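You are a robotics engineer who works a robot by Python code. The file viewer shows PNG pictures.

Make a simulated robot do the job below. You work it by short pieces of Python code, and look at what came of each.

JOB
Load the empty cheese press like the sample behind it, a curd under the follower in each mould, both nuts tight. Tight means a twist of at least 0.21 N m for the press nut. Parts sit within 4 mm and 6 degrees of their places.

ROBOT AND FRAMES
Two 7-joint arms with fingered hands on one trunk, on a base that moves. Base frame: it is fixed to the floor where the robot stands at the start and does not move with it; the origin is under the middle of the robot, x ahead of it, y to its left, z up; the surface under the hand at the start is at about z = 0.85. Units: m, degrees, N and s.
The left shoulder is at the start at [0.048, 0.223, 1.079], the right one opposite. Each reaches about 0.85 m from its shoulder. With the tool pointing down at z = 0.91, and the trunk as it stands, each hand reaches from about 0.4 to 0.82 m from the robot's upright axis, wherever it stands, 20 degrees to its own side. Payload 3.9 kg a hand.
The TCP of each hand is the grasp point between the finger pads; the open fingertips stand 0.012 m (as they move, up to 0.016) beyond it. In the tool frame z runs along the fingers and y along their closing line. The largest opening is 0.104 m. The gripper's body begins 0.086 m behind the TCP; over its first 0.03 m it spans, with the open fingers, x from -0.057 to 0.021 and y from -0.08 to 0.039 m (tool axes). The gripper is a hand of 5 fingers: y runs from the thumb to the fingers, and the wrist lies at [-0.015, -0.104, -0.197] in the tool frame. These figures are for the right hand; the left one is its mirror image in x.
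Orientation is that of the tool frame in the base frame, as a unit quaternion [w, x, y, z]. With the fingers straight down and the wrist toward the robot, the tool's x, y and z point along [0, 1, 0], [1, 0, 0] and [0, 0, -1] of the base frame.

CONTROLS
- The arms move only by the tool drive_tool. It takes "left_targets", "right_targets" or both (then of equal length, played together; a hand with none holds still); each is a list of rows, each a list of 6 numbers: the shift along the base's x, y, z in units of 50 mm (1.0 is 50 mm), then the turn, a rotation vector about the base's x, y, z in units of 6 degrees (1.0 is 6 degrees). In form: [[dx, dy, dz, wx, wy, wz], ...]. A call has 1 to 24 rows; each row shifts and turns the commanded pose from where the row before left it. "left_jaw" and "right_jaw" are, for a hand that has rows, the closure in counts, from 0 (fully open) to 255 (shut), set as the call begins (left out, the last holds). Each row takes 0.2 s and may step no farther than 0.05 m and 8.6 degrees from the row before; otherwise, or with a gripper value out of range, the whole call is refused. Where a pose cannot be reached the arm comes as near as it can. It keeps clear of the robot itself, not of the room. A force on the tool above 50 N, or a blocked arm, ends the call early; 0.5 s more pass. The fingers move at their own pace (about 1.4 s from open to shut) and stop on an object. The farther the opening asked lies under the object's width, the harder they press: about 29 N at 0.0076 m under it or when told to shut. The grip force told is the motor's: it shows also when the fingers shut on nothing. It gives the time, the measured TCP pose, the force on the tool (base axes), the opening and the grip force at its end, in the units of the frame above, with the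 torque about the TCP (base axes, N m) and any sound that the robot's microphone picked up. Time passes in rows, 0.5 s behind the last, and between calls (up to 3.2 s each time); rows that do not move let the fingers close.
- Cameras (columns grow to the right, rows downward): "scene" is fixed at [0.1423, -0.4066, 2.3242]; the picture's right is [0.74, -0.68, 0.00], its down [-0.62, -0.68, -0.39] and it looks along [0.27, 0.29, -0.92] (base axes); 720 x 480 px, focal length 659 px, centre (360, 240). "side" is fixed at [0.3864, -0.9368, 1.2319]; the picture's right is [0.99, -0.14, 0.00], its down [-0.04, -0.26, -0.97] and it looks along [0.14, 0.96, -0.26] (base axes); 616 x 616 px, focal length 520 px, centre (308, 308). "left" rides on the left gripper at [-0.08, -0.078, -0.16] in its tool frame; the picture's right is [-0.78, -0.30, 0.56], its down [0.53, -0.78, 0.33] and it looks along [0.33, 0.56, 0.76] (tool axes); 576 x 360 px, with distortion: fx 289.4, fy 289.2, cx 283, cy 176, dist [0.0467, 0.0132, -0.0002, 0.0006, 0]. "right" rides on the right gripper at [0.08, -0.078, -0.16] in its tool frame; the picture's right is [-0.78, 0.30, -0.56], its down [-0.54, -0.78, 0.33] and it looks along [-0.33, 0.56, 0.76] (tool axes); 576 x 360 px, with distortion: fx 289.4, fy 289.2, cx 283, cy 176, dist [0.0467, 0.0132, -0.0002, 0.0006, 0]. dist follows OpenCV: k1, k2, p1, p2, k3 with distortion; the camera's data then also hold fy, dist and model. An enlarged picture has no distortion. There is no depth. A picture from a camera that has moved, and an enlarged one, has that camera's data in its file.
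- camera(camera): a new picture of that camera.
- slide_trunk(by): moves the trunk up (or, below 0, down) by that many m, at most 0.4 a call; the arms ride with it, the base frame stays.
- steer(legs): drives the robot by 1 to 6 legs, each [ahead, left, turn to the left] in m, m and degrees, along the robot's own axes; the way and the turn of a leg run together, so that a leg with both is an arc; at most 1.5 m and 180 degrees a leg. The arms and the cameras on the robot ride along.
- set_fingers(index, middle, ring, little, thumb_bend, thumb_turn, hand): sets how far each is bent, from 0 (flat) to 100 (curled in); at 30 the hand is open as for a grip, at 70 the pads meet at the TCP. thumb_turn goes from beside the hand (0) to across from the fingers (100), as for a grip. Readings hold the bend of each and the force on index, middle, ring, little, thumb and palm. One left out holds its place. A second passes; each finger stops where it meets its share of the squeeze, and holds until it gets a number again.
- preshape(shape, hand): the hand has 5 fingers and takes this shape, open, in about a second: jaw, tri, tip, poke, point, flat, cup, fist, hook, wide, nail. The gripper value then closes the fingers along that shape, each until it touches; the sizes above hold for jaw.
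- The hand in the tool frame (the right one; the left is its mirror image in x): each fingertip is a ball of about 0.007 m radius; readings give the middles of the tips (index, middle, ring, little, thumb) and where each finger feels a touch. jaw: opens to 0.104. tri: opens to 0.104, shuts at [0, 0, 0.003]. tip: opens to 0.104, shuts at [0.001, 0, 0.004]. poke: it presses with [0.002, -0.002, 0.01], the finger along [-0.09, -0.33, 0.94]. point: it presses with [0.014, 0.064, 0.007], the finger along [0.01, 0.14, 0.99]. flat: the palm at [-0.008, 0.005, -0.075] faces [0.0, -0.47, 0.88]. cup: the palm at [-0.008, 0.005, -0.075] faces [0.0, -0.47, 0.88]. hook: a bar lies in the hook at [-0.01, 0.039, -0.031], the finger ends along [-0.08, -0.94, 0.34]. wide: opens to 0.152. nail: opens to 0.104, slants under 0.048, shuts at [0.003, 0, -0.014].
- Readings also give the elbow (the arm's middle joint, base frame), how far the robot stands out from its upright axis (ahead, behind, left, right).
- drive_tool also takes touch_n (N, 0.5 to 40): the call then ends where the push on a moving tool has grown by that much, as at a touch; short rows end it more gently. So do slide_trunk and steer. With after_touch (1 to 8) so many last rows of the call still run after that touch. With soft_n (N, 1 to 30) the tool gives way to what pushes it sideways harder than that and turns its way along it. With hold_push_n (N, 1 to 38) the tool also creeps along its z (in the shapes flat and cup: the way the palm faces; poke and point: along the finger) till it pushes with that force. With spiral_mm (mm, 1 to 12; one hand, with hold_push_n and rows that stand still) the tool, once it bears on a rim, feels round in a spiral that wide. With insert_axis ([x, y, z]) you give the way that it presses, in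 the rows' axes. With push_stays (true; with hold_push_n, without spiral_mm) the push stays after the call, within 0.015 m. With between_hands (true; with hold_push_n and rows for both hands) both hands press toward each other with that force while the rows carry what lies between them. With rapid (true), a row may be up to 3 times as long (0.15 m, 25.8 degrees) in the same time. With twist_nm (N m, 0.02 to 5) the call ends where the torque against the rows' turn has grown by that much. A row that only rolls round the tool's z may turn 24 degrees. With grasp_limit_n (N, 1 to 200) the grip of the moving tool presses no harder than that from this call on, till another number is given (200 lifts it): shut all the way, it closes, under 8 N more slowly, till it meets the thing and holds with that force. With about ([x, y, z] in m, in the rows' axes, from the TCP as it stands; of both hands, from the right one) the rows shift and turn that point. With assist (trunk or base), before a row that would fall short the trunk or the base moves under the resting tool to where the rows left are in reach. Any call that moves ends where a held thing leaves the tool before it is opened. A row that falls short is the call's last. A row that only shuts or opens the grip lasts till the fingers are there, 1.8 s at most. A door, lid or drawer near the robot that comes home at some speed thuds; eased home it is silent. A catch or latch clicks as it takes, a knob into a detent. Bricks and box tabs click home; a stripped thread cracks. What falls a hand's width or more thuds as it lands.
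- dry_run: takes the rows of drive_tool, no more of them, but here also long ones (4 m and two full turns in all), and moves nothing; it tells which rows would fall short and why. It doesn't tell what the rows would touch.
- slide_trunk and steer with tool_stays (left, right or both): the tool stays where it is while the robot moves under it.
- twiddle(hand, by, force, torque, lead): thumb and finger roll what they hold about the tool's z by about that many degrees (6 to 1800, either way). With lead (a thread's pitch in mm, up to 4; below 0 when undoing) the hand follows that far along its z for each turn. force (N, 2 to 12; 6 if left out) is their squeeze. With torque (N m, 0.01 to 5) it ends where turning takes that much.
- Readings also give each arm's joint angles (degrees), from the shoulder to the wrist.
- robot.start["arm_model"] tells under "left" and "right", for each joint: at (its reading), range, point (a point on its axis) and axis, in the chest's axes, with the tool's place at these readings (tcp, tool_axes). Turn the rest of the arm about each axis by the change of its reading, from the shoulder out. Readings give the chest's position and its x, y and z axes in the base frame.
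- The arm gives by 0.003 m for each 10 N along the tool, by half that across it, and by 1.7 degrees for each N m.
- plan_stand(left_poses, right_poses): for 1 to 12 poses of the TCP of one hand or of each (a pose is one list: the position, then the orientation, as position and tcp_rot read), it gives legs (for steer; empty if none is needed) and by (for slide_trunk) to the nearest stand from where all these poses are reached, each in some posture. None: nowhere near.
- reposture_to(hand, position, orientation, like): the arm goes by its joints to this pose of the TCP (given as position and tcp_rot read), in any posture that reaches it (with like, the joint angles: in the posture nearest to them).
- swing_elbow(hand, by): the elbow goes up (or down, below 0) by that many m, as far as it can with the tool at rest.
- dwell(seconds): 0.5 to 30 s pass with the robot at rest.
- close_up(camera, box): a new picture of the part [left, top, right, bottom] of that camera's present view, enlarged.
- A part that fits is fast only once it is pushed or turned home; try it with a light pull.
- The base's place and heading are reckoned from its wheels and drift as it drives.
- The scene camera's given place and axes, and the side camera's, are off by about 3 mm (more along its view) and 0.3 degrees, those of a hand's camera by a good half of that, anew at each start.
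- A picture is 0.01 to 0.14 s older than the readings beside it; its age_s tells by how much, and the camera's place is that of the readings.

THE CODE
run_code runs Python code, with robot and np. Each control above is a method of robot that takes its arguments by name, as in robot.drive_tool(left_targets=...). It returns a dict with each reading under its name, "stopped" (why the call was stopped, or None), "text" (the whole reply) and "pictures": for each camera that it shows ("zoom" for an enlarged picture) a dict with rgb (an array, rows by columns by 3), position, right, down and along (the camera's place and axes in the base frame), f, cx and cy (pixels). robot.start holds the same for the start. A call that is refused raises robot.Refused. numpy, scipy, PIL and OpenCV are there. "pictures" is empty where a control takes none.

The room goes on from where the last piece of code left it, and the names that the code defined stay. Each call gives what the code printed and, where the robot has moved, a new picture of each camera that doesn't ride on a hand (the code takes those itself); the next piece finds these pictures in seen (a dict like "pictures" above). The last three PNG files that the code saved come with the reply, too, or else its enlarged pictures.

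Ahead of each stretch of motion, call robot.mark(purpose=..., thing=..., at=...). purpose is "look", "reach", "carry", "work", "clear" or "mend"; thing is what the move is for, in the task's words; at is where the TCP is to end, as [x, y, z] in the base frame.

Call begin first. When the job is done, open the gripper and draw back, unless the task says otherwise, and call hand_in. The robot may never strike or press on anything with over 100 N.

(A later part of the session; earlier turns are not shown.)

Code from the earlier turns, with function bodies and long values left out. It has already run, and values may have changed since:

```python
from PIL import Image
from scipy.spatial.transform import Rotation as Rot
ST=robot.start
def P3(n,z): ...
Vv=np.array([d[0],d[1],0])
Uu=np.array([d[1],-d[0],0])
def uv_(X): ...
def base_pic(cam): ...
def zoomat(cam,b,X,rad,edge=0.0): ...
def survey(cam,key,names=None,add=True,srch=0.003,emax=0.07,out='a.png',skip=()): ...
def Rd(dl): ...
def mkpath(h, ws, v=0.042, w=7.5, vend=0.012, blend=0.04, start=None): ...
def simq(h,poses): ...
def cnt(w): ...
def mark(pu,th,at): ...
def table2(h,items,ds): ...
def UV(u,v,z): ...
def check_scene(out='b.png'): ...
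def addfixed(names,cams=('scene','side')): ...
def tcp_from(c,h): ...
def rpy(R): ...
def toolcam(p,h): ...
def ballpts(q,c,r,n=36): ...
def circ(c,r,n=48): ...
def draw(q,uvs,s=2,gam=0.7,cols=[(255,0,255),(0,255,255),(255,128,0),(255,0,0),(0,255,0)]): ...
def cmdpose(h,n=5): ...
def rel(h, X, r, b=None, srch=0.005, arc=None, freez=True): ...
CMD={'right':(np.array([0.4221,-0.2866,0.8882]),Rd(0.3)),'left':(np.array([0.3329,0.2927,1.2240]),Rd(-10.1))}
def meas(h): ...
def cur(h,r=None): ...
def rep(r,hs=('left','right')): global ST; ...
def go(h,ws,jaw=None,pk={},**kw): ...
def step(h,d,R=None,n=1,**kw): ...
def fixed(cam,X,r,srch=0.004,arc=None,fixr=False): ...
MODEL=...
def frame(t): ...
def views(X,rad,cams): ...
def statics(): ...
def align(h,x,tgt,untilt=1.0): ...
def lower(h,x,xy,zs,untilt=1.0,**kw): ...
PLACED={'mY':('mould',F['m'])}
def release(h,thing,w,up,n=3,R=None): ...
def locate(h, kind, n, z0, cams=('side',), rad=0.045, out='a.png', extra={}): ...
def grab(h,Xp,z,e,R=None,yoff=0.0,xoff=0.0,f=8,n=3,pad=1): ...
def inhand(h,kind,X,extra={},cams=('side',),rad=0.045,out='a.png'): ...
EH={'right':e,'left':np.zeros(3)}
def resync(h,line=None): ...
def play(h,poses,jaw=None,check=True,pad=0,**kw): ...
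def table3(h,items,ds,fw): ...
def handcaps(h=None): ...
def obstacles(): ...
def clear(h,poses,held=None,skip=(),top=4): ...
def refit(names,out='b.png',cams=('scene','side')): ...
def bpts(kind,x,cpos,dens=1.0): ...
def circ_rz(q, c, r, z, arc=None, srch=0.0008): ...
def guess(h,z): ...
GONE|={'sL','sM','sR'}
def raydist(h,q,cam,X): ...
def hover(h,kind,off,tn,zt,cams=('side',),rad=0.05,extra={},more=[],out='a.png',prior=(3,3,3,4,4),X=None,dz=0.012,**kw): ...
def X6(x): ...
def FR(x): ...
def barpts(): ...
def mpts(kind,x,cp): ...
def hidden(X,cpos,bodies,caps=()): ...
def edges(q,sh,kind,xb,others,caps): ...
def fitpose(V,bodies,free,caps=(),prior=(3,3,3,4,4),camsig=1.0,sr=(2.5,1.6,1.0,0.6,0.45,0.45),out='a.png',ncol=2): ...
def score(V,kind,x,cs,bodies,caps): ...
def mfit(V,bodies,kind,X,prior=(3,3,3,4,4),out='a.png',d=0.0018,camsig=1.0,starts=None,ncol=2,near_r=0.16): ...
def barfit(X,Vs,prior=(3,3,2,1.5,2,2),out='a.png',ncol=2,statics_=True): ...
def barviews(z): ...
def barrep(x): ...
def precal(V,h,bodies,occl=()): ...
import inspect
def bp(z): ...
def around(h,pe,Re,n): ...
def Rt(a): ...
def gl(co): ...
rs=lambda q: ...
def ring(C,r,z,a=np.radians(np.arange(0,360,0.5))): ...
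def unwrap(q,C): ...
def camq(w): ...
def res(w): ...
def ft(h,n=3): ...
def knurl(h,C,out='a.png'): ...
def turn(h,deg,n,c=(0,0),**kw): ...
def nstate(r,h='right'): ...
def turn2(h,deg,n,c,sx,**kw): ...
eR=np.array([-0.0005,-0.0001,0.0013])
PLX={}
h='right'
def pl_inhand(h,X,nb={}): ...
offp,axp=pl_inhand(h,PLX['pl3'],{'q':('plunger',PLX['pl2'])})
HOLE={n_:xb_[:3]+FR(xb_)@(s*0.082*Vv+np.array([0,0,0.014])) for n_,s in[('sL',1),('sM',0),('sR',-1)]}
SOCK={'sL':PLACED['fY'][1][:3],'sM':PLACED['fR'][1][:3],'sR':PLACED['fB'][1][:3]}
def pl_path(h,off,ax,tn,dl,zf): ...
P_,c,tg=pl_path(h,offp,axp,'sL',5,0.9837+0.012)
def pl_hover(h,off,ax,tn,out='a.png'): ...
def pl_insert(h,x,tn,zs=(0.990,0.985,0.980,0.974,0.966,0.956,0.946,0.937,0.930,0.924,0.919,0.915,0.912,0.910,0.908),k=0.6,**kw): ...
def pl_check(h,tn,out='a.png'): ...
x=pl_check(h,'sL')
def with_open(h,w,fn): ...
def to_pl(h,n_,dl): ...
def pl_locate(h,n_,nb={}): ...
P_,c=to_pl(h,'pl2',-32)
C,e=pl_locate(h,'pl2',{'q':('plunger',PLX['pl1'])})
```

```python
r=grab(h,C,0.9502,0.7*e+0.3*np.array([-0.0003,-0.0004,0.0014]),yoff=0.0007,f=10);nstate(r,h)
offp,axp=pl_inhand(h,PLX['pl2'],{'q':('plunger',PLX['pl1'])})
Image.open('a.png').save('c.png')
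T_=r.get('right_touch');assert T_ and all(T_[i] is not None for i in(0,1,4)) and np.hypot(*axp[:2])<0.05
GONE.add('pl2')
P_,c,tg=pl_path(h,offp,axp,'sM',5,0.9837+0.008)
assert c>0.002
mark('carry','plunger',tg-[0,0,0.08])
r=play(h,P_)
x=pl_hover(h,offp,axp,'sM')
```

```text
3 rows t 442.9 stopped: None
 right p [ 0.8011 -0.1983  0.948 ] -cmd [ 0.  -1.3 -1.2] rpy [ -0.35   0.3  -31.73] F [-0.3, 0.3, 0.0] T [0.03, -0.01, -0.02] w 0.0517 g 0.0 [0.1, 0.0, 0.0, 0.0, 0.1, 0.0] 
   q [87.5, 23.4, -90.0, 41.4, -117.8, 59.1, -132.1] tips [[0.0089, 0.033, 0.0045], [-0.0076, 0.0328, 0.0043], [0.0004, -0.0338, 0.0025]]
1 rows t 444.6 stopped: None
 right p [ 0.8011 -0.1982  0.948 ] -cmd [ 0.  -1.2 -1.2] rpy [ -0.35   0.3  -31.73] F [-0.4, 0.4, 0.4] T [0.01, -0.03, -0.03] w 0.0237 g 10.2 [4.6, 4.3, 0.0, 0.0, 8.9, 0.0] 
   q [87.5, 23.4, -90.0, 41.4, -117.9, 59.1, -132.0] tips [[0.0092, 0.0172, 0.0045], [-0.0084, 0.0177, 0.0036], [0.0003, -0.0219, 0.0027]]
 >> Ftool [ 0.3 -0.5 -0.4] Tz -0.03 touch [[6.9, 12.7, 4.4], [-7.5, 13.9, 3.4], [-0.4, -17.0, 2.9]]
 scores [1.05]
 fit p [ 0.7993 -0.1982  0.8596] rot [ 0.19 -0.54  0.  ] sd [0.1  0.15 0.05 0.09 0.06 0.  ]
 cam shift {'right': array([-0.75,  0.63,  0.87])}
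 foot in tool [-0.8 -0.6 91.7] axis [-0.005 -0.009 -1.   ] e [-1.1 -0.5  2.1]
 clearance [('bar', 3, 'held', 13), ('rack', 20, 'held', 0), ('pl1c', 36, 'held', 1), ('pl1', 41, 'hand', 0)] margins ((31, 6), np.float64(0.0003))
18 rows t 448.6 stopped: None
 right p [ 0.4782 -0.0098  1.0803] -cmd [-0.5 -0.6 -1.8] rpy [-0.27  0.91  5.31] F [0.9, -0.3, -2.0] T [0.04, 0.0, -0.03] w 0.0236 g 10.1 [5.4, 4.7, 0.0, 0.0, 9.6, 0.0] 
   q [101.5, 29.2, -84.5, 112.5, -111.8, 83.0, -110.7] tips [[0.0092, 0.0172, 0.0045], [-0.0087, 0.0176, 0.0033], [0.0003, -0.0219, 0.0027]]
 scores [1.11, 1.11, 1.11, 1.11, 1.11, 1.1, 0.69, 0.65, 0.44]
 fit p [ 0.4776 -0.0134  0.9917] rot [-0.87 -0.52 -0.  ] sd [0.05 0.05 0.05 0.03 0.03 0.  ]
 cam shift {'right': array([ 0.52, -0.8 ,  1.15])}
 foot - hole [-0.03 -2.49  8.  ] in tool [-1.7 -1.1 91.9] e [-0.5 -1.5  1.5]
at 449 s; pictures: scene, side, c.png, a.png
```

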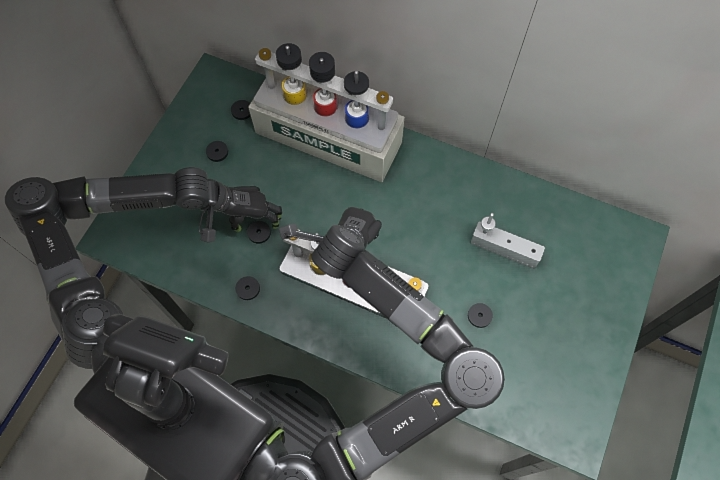

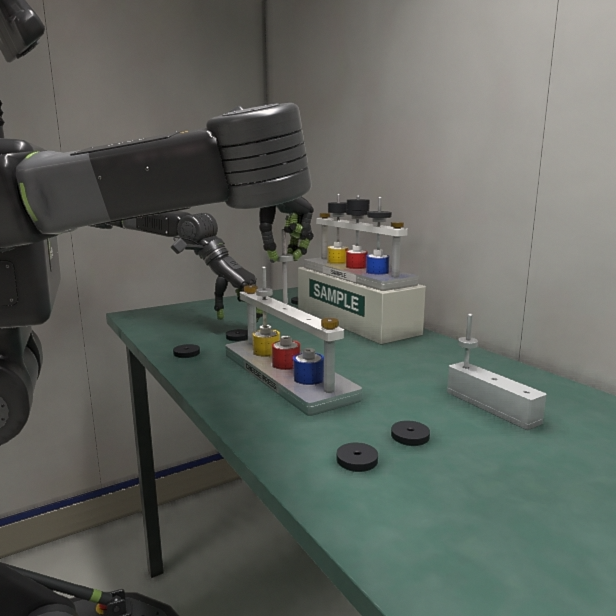

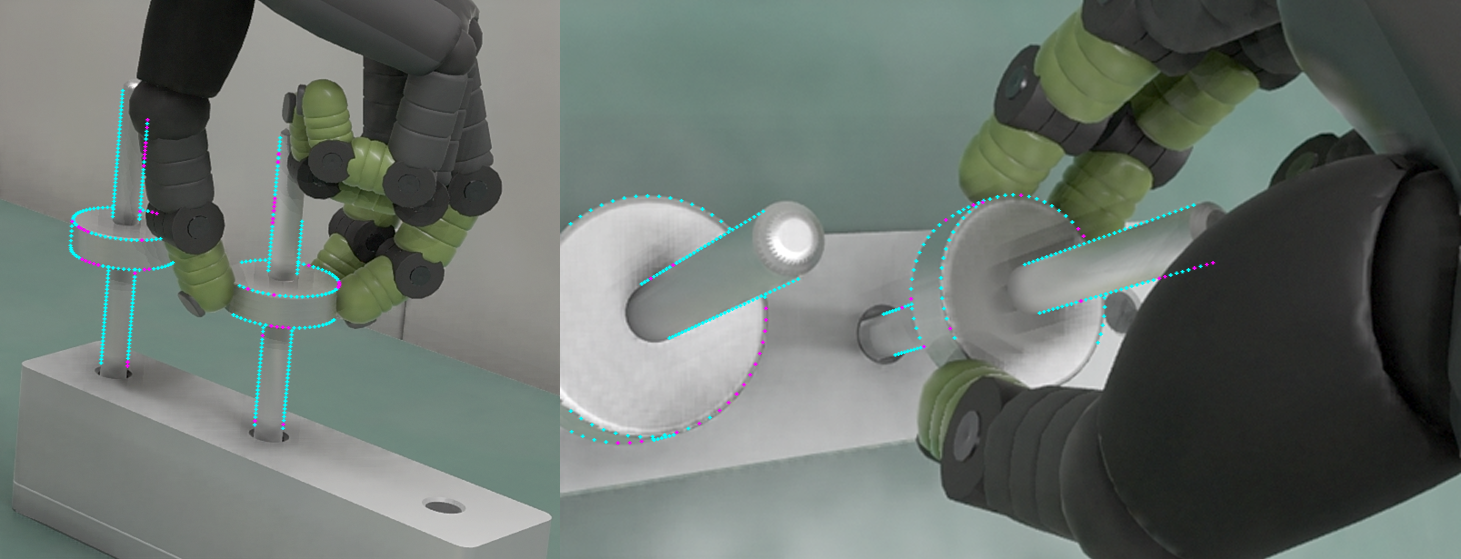

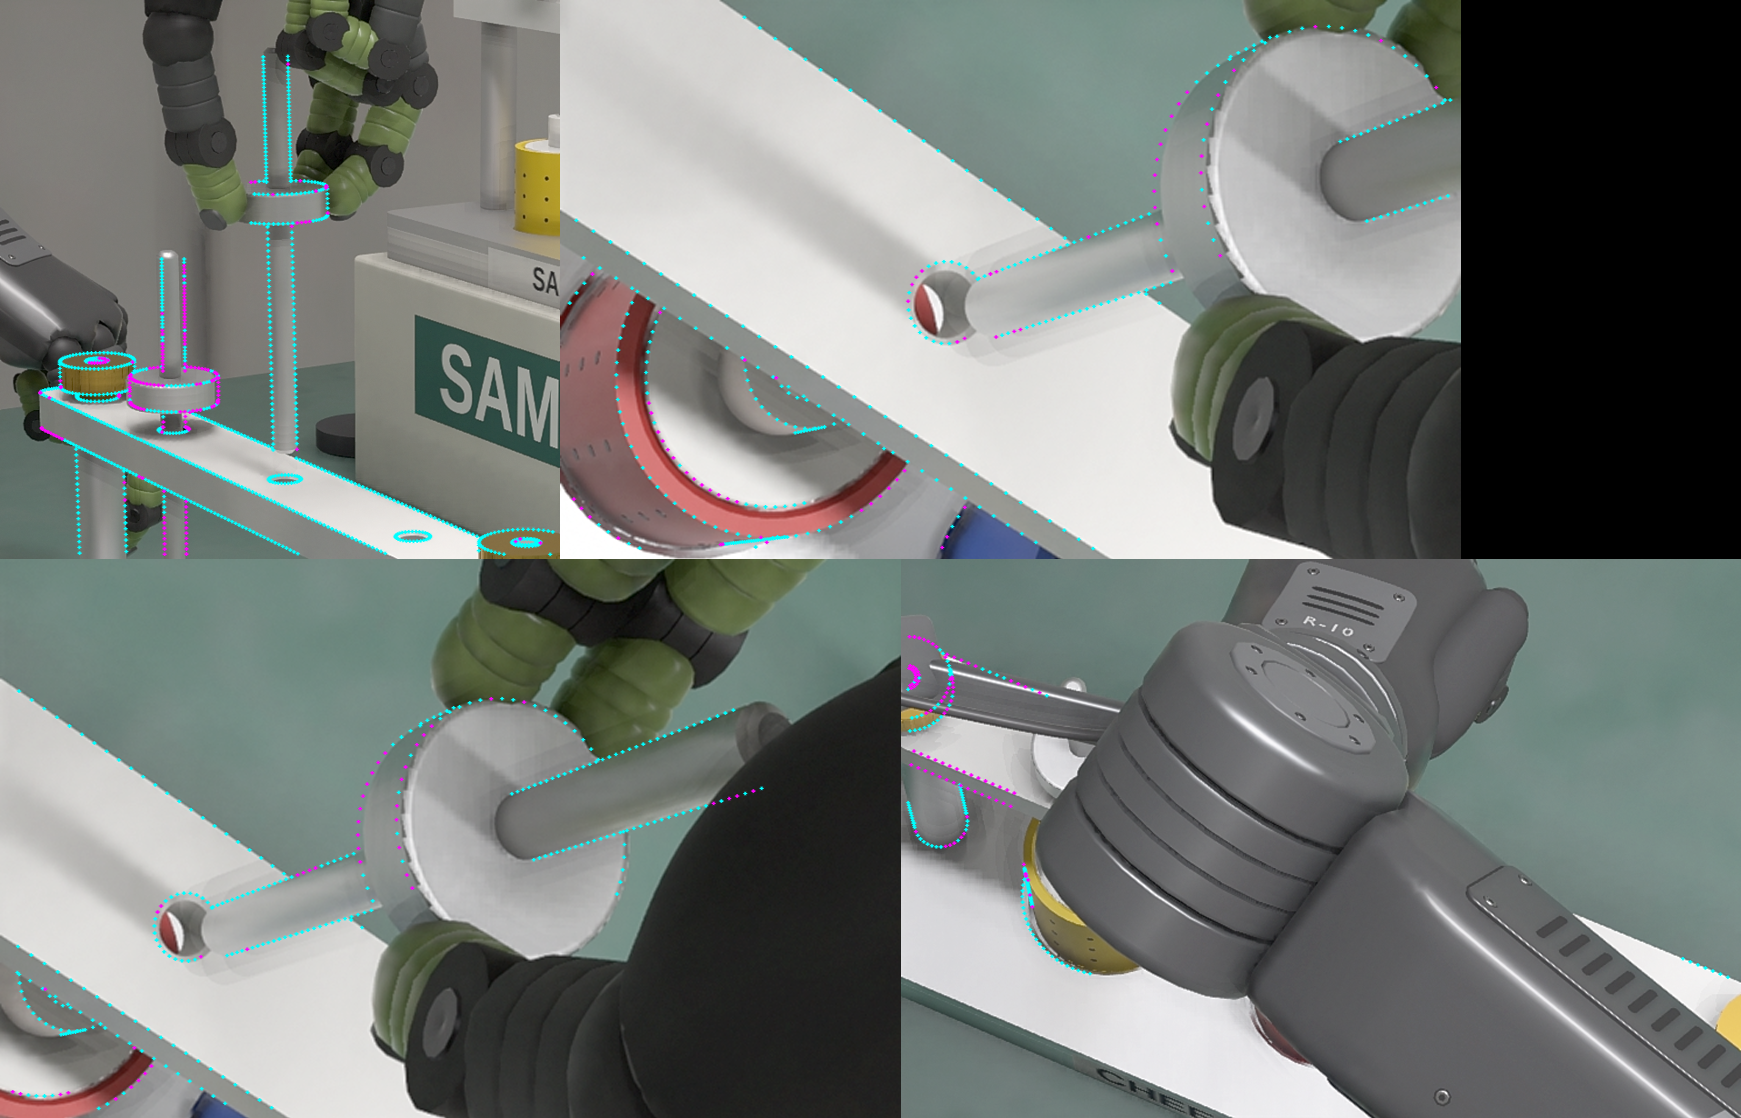

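```python
x2=x.copy();x2[1]+=0.0006
r=pl_insert(h,x2,'sM',zs=(0.9895,0.986,0.982,0.976,0.967,0.956,0.946,0.937,0.930,0.924,0.919,0.915,0.912,0.910,0.908,0.906),k=0.5)
x=pl_check(h,'sM')
```

```text
16 rows t 453.3 stopped: stopped in row 16 (right hand): the force on the tool changed by as much as was asked; the commanded pose now lies on the row's line, as far along as the tool got
  > stopped in row 16 (right hand): the force on the tool changed by as much as was asked; the commanded pose now lies on the row's line, as far along as the tool got
 right p [ 0.4793 -0.008   1.0033] -cmd [-0.3  0.4  6.9] rpy [0.28 1.1  5.31] F [-0.9, -0.6, 0.1] T [-0.06, 0.0, 0.02] w 0.0241 g 9.9 [5.3, 4.5, 0.1, 0.0, 10.2, 0.0] 
   q [93.4, 29.5, -90.3, 114.2, -122.4, 77.8, -106.8] tips [[0.0093, 0.0159, 0.0042], [-0.0087, 0.0176, 0.0033], [0.0003, -0.0219, 0.0027]]
  resync on line right dry [ 0.4799 -0.0084  1.0015] -> [ 0.4796 -0.0084  0.9994]
 scores [1.26, 1.25, 1.25, 1.18, 1.18, 0.96, 0.71, 0.71, 0.49]
 fit p [ 0.4774 -0.0117  0.9114] rot [-1.08  0.45 -0.  ] sd [0.08 0.2  0.06 0.11 0.05 0.  ]
 cam shift {'right': array([-1.12,  1.52,  1.85])}
 foot - socket xy [-0.2  0.5] collar bottom 0.9937
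at 453 s; pictures: scene, side, a.png
```

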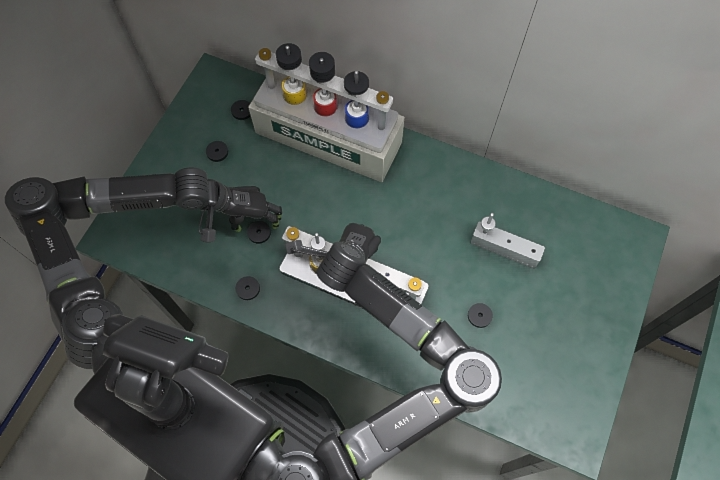

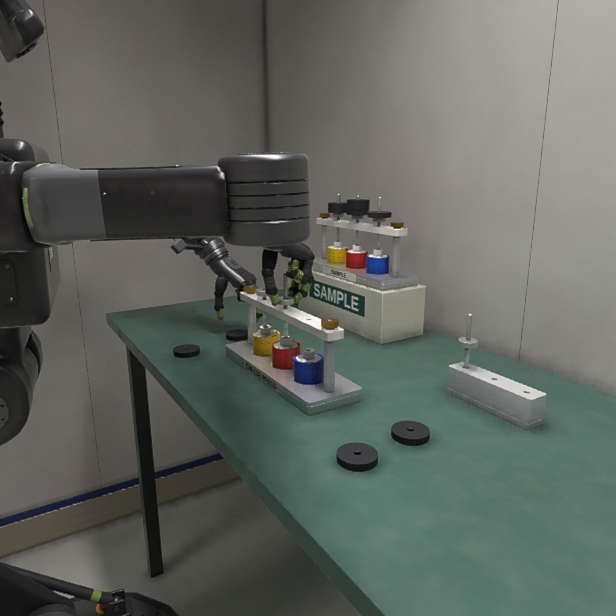

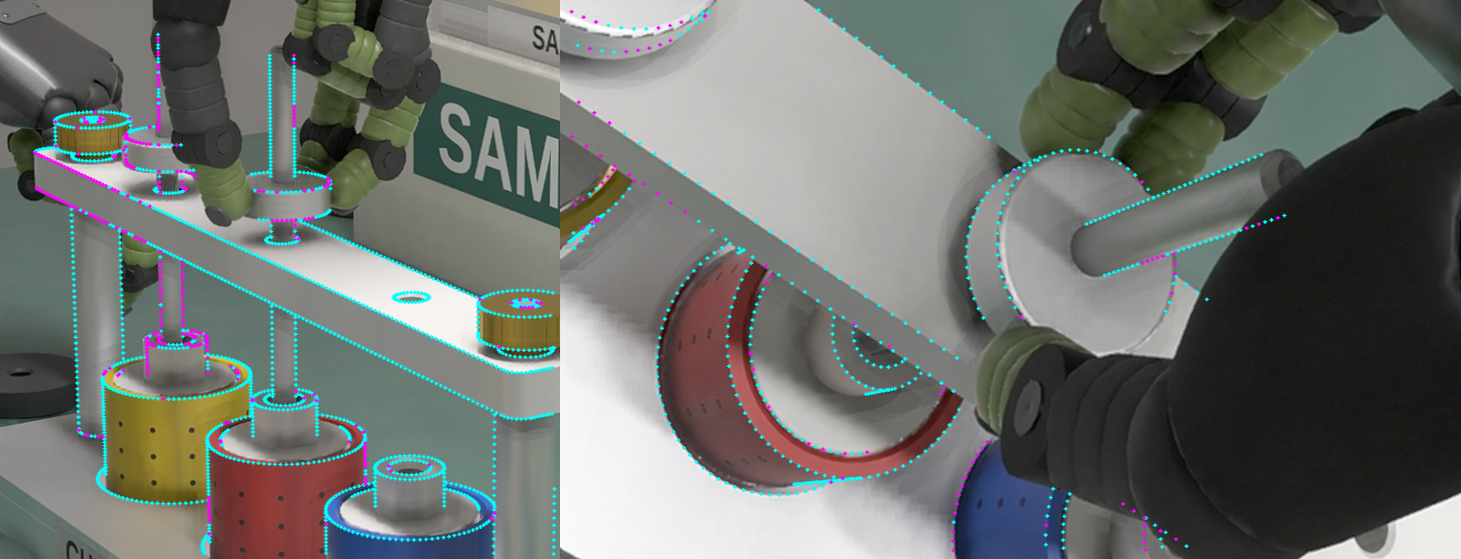

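```python
PLACED['pR']=('plungerF',x)
exec(inspect.getsource(resync).replace('-0.5,1)','-3,1)'))
p,R=cur(h);CMD[h]=(np.array([p[0],p[1],1.0015]),R)
P_,c=to_pl(h,'pl1',-25)
assert c>0.003
mark('reach','plunger',P3('pl1',0.9502))
r=play(h,P_,jaw=cnt(0.052))
C,e=pl_locate(h,'pl1')
```

```text
clearance [('pR1', 16, 'hand', 0), ('pR0', 18, 'hand', 0), ('pl1', 21, 'hand', 12), ('pl1c', 22, 'hand', 12)] margins ((31, 4), np.float64(0.0001))
[array([ 0.436, -0.2  ,  1.019]), array([ 0.436, -0.2  ,  1.053]), array([ 0.441, -0.205,  1.09 ]), array([ 0.467, -0.234,  1.091]), array([ 0.493, -0.264,  1.087])]
15 rows t 457.9 stopped: None
 right p [ 0.7758 -0.1416  0.98  ] -cmd [-0.   1.4 -0.7] rpy [  0.16   0.16 -24.58] F [-0.4, 0.2, -0.7] T [-0.02, 0.04, -0.02] w 0.051 g 0.2 [0.0, 0.0, 0.1, 0.0, 0.0, 0.0] 
   q [89.8, 23.2, -89.0, 50.3, -118.1, 62.5, -131.5] tips [[0.0083, 0.0333, 0.0036], [-0.0094, 0.0332, 0.004], [-0.0004, -0.0339, 0.0027]]
 scores [1.21]
 fit p [ 0.7756 -0.1427  0.8593] rot [-0.01 -0.02  0.  ] sd [0.2  0.38 0.14 0.07 0.05 0.  ]
 cam shift {'right': array([-0.35,  0.81, -0.04])}
 e [ 0.2  2.1 -0.7] collar moved [ 0.2  0.4 -0.1]
at 458 s; pictures: scene, side, a.png
```

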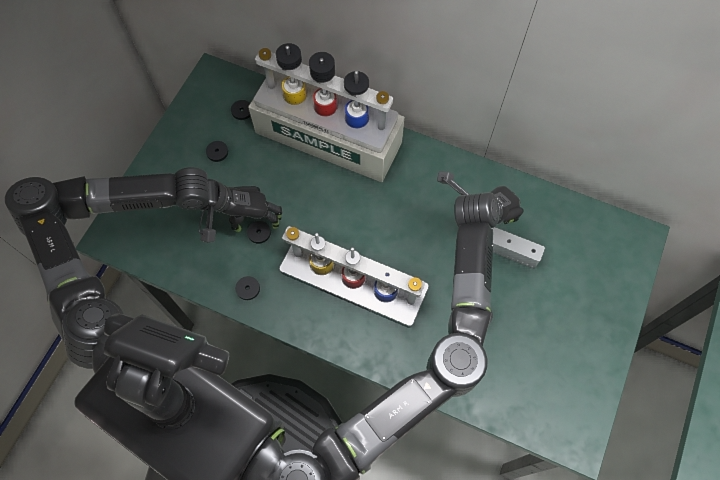

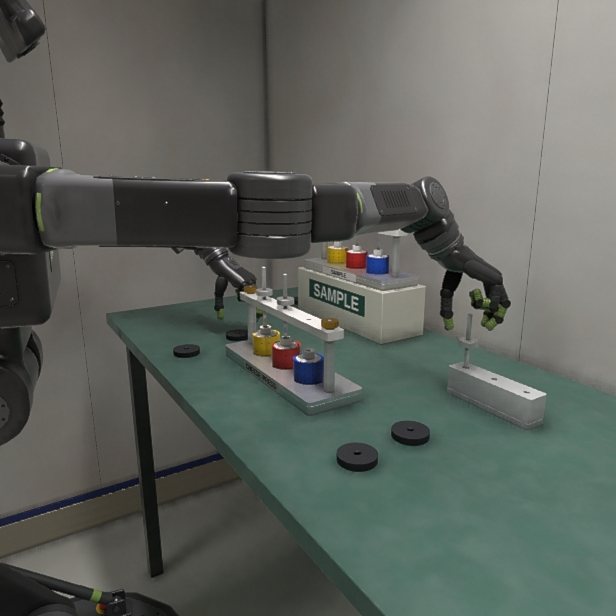

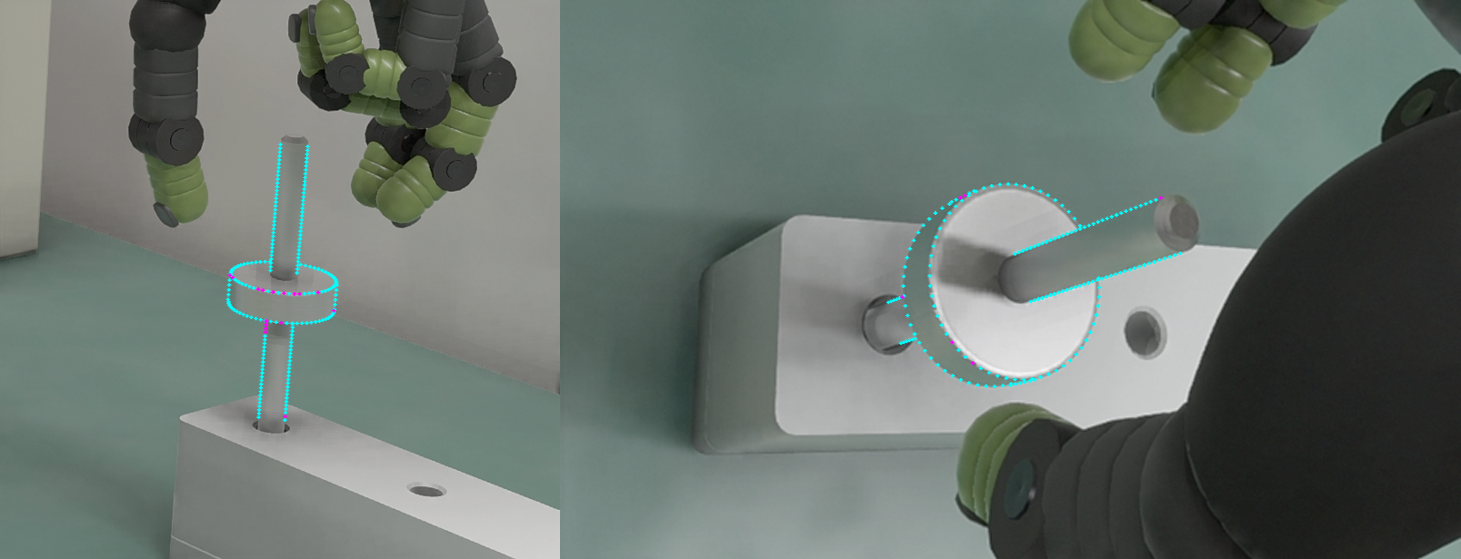

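```python
r=grab(h,C,0.9500,0.7*e+0.3*np.array([-0.0003,0.0,0.0012]),yoff=0.0007,f=10);nstate(r,h)
offp,axp=pl_inhand(h,PLX['pl1'])
Image.open('a.png').save('c.png')
T_=r.get('right_touch');assert T_ and all(T_[i] is not None for i in(0,1,4)) and np.hypot(*axp[:2])<0.05
GONE.add('pl1')
exec(inspect.getsource(pl_path).replace("(p-0.07*Uu+0.03*Vv+[0,0,0.14],Rd(rpy(R)[2]*0.7),0.05),(tg+0.05*Uu-0.04*Vv+[0,0,0.02],Rd(dl-5),0.05),","(tg+0.06*Uu-0.04*Vv+[0,0,0.022],Rd(dl-6),0.05),"))
P_,c,tg=pl_path(h,offp,axp,'sR',3,0.9837+0.008)
assert c>0.002
mark('carry','plunger',tg-[0,0,0.08])
r=play(h,P_)
x=pl_hover(h,offp,axp,'sR')
```

```text
3 rows t 458.9 stopped: None
 right p [ 0.7771 -0.143   0.9505] -cmd [0.9 1.1 0.4] rpy [  0.16   0.16 -24.58] F [-0.1, -0.3, 0.8] T [-0.02, -0.01, -0.06] w 0.051 g 0.2 [0.0, 0.0, 0.0, 0.1, 0.0, 0.0] 
   q [87.2, 23.1, -89.7, 49.5, -119.2, 59.6, -130.6] tips [[0.0083, 0.0333, 0.0036], [-0.0094, 0.0332, 0.004], [-0.0004, -0.0339, 0.0027]]
1 rows t 460.5 stopped: None
 right p [ 0.7772 -0.143   0.9503] -cmd [1.  1.1 0.2] rpy [  0.16   0.16 -24.58] F [0.4, 0.4, -0.6] T [-0.01, -0.01, 0.0] w 0.0257 g 6.6 [4.0, 1.3, 0.1, 0.0, 5.0, 0.1] 
   q [87.2, 23.1, -89.8, 49.6, -119.2, 59.6, -130.6] tips [[0.0092, 0.0171, 0.0039], [-0.0093, 0.0176, 0.0029], [-0.0004, -0.0228, 0.003]]
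 >> Ftool [0.4 0.4 0.6] Tz 0.0 touch [[7.0, 13.1, 3.6], [-6.0, 12.4, 3.7], [-0.2, -16.9, 2.6]]
 scores [0.77]
 fit p [ 0.7752 -0.1433  0.8593] rot [-0.62 -0.68 -0.  ] sd [0.36 0.7  0.26 0.11 0.07 0.  ]
 cam shift {'right': array([-0.26, -0.03,  0.02])}
 foot in tool [ 2.5 -1.  91.9] axis [ 0.01  -0.012 -1.   ] e [-0.  -1.7  1.1]
 clearance [('bar', 3, 'held', 10), ('rack', 21, 'held', 0), ('nR0', 34, 'held', 7), ('nR1', 43, 'held', 7)] margins ((29, 4), np.float64(0.0002))
15 rows t 464.0 stopped: None
 right p [ 0.5152 -0.0881  1.0822] -cmd [ 0.8  0.  -0.1] rpy [0.56 0.62 3.21] F [-0.1, -0.1, -1.2] T [-0.02, -0.02, 0.01] w 0.0231 g 10.0 [6.5, 4.0, 0.0, 0.0, 9.7, 0.1] 
   q [100.0, 43.0, -83.1, 114.9, -110.1, 79.7, -119.7] tips [[0.0092, 0.0171, 0.0039], [-0.0093, 0.0176, 0.0029], [-0.0002, -0.0224, 0.0027]]
 scores [0.7, 0.65, 0.48, 0.38, 0.34, 0.33, 0.33, 0.32, 0.3]
 fit p [ 0.5155 -0.0813  0.9902] rot [ 0.22 -0.58  0.  ] sd [0.05 0.1  0.06 0.05 0.03 0.  ]
 cam shift {'right': array([-0.24,  1.52,  1.61])}
 foot - hole [5.08 4.83 6.48] in tool [ 5.6  5.2 93.2] e [ 0.4 -0.8  1.1]
at 464 s; pictures: scene, side, c.png, a.png
```

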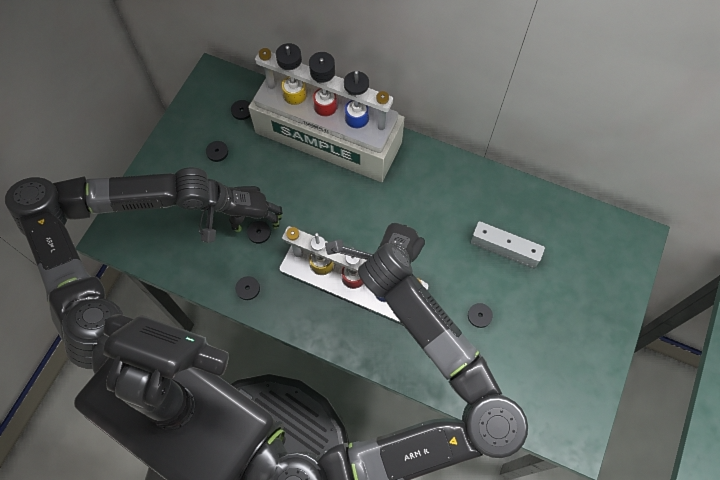

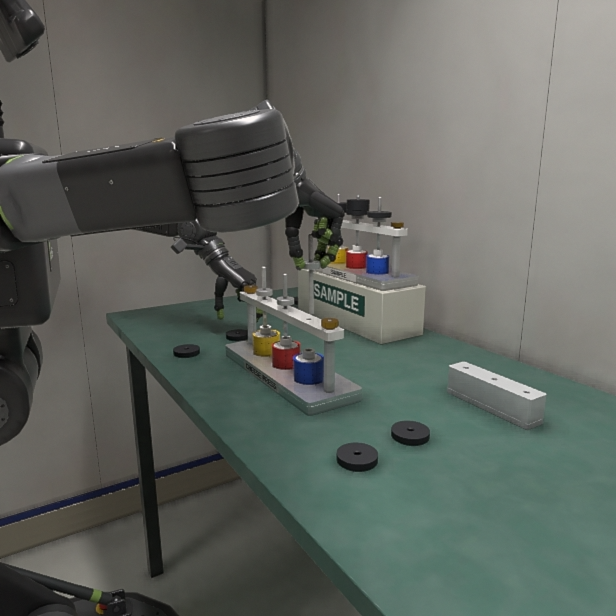

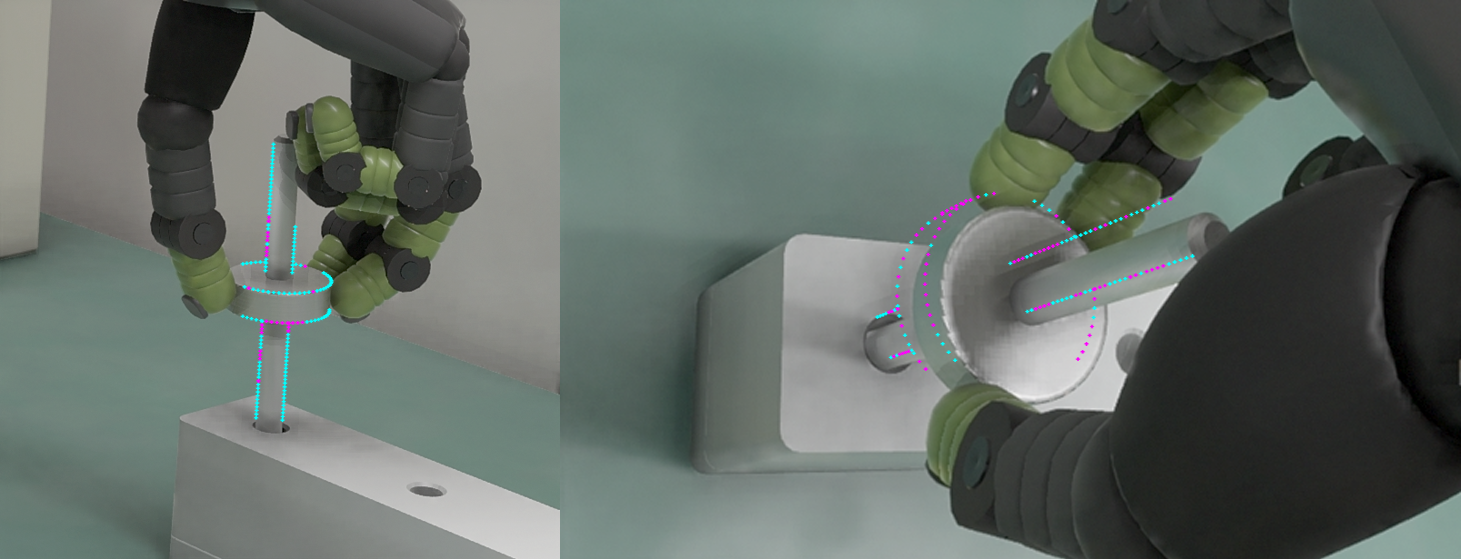

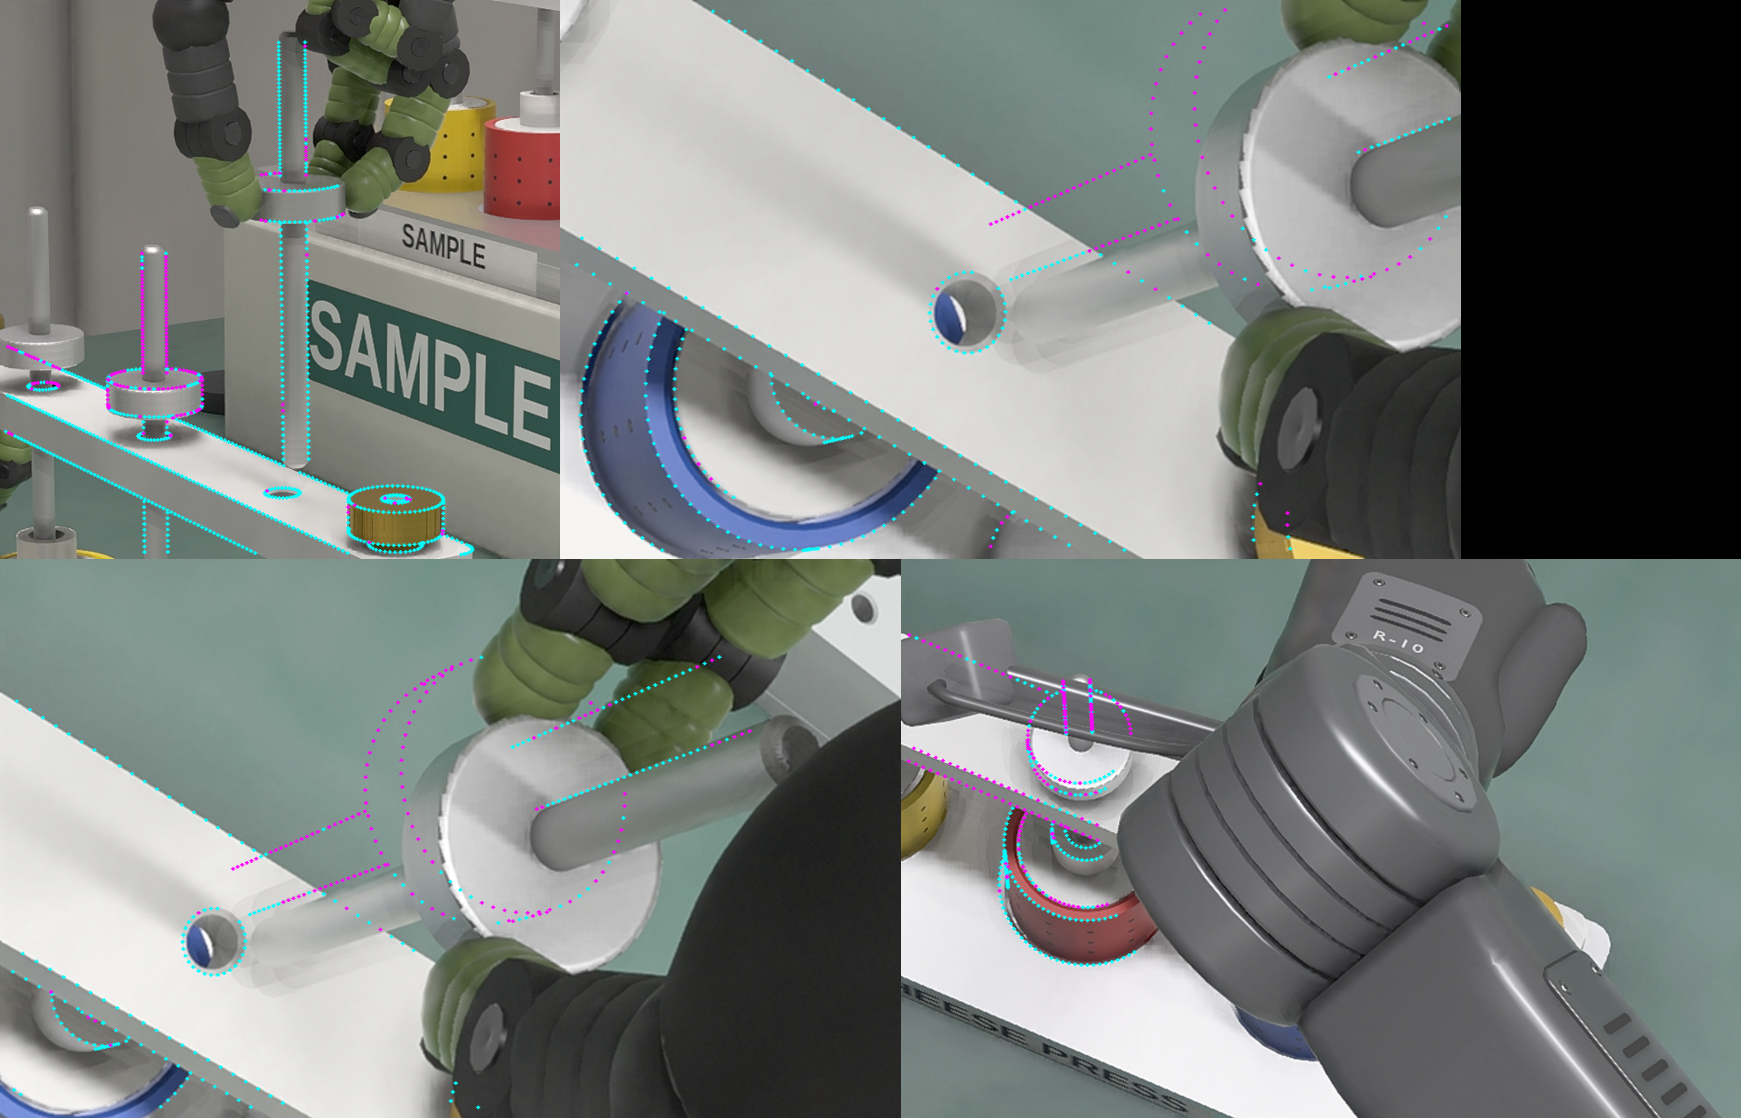

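```python
offp=np.array([-0.0005,0.0,0.0918]);axp=np.array([0.0,-0.012,-1.0])
x=pl_hover(h,offp,axp,'sR')
```

```text
scores [1.23, 1.23, 1.23, 0.87, 0.86, 0.77, 0.71, 0.66, 0.62]
 fit p [ 0.5141 -0.091   0.9915] rot [-0.7  -0.44 -0.  ] sd [0.05 0.05 0.05 0.03 0.03 0.  ]
 cam shift {'right': array([-0.27,  1.51,  1.67])}
 foot - hole [ 3.63 -4.9   7.82] in tool [-2.4 -0.4 91.9] e [ 0.4 -0.8  1.2]
at 464 s; pictures: a.png
```

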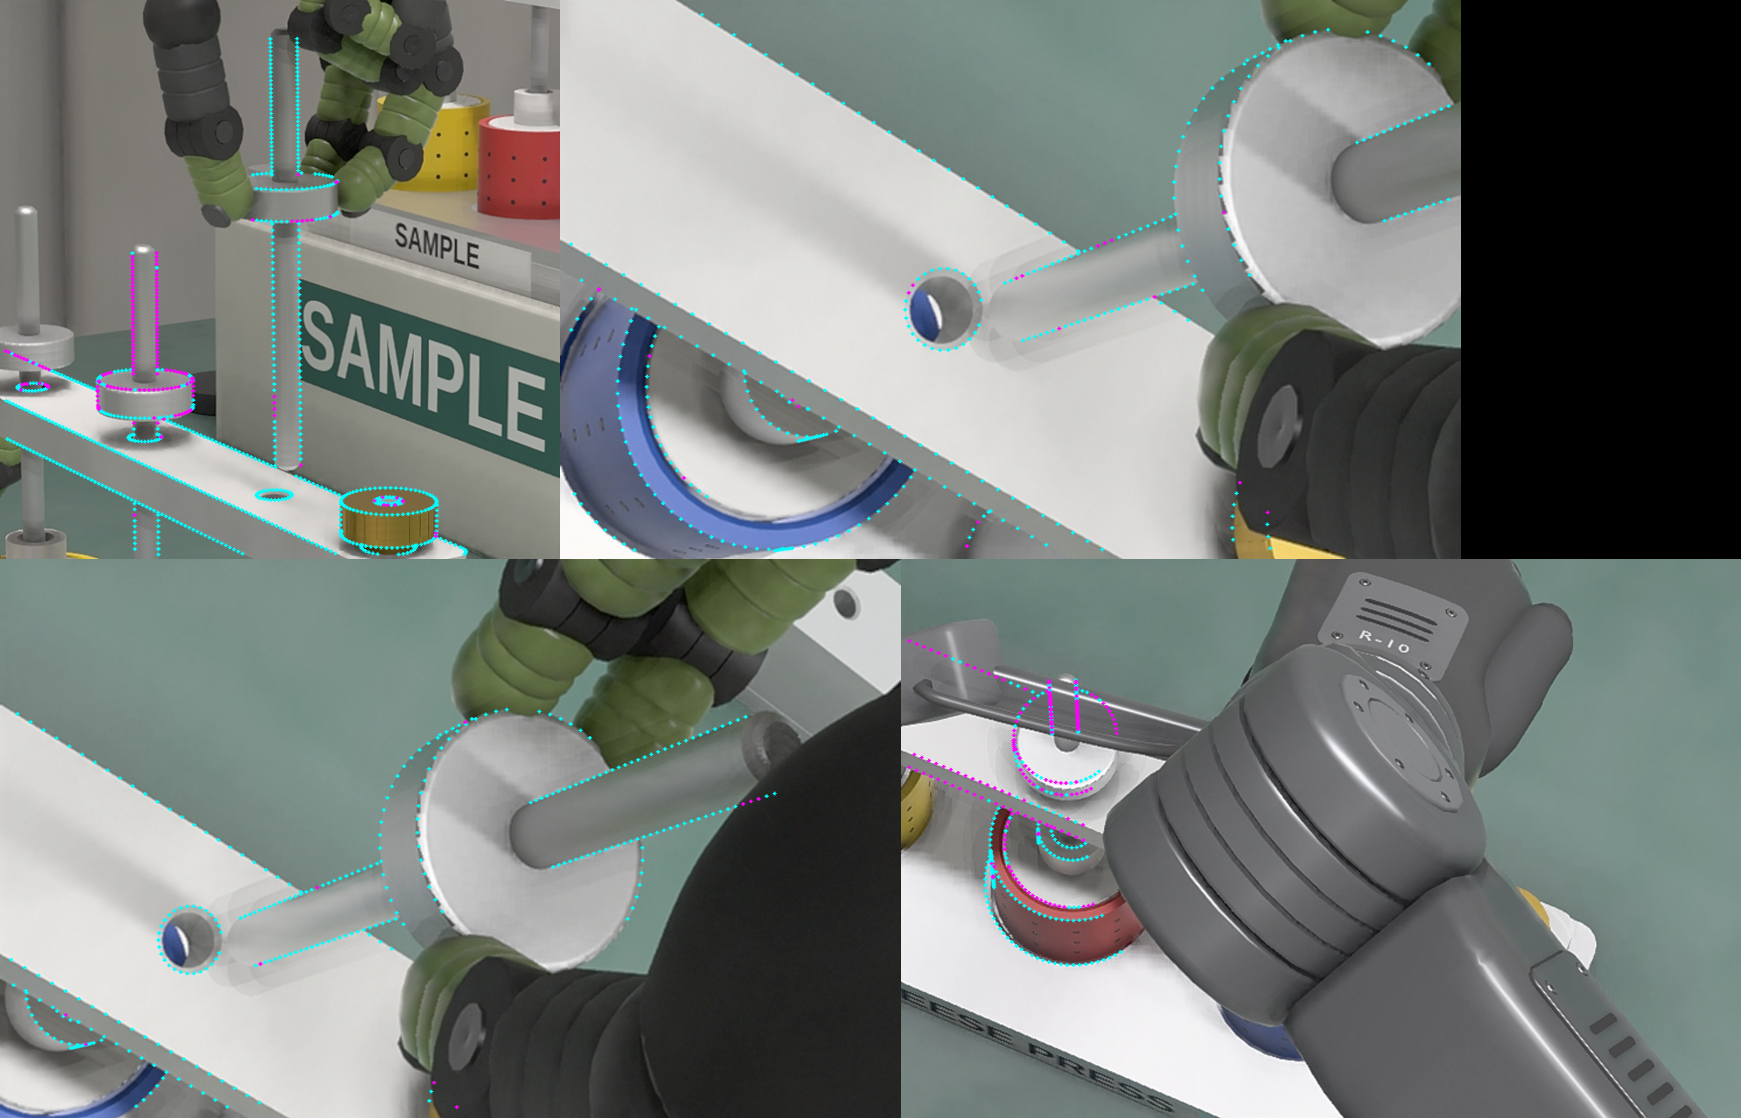

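```python
x2=x.copy();x2[:2]+=[-0.0003,0.0002]
r=pl_insert(h,x2,'sR',zs=(0.9905,0.9885,0.986,0.982,0.976,0.967,0.956,0.946,0.937,0.930,0.924,0.919,0.915,0.912,0.910,0.908,0.906),k=0.5)
x=pl_check(h,'sR')
```

```text
17 rows t 468.9 stopped: stopped in row 17 (right hand): the force on the tool changed by as much as was asked; the commanded pose now lies on the row's line, as far along as the tool got
  > stopped in row 17 (right hand): the force on the tool changed by as much as was asked; the commanded pose now lies on the row's line, as far along as the tool got
 right p [ 0.513 -0.084  1.002] -cmd [1.1 0.4 5.2] rpy [1.01 1.43 3.22] F [0.3, -0.2, 0.0] T [-0.03, 0.0, 0.02] w 0.0227 g 10.2 [7.2, 3.5, 0.1, 0.0, 9.9, 0.0] 
   q [91.3, 43.3, -87.7, 116.8, -120.3, 74.1, -115.5] tips [[0.0094, 0.0166, 0.0046], [-0.0088, 0.0175, 0.004], [-0.0012, -0.0215, 0.0032]]
  resync on line right dry [ 0.512  -0.0844  1.0014] -> [ 0.5119 -0.0844  1.0014]
 scores [1.25, 1.25, 1.25, 1.24, 1.24, 1.24, 1.24, 1.04, 0.58]
 fit p [ 0.5087 -0.0864  0.9113] rot [-0.44  1.34 -0.  ] sd [0.08 0.2  0.06 0.1  0.05 0.  ]
 cam shift {'right': array([-0.46,  0.94,  1.72])}
 foot - socket xy [-1.   0.4] collar bottom 0.9936
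at 469 s; pictures: scene, side, a.png
```

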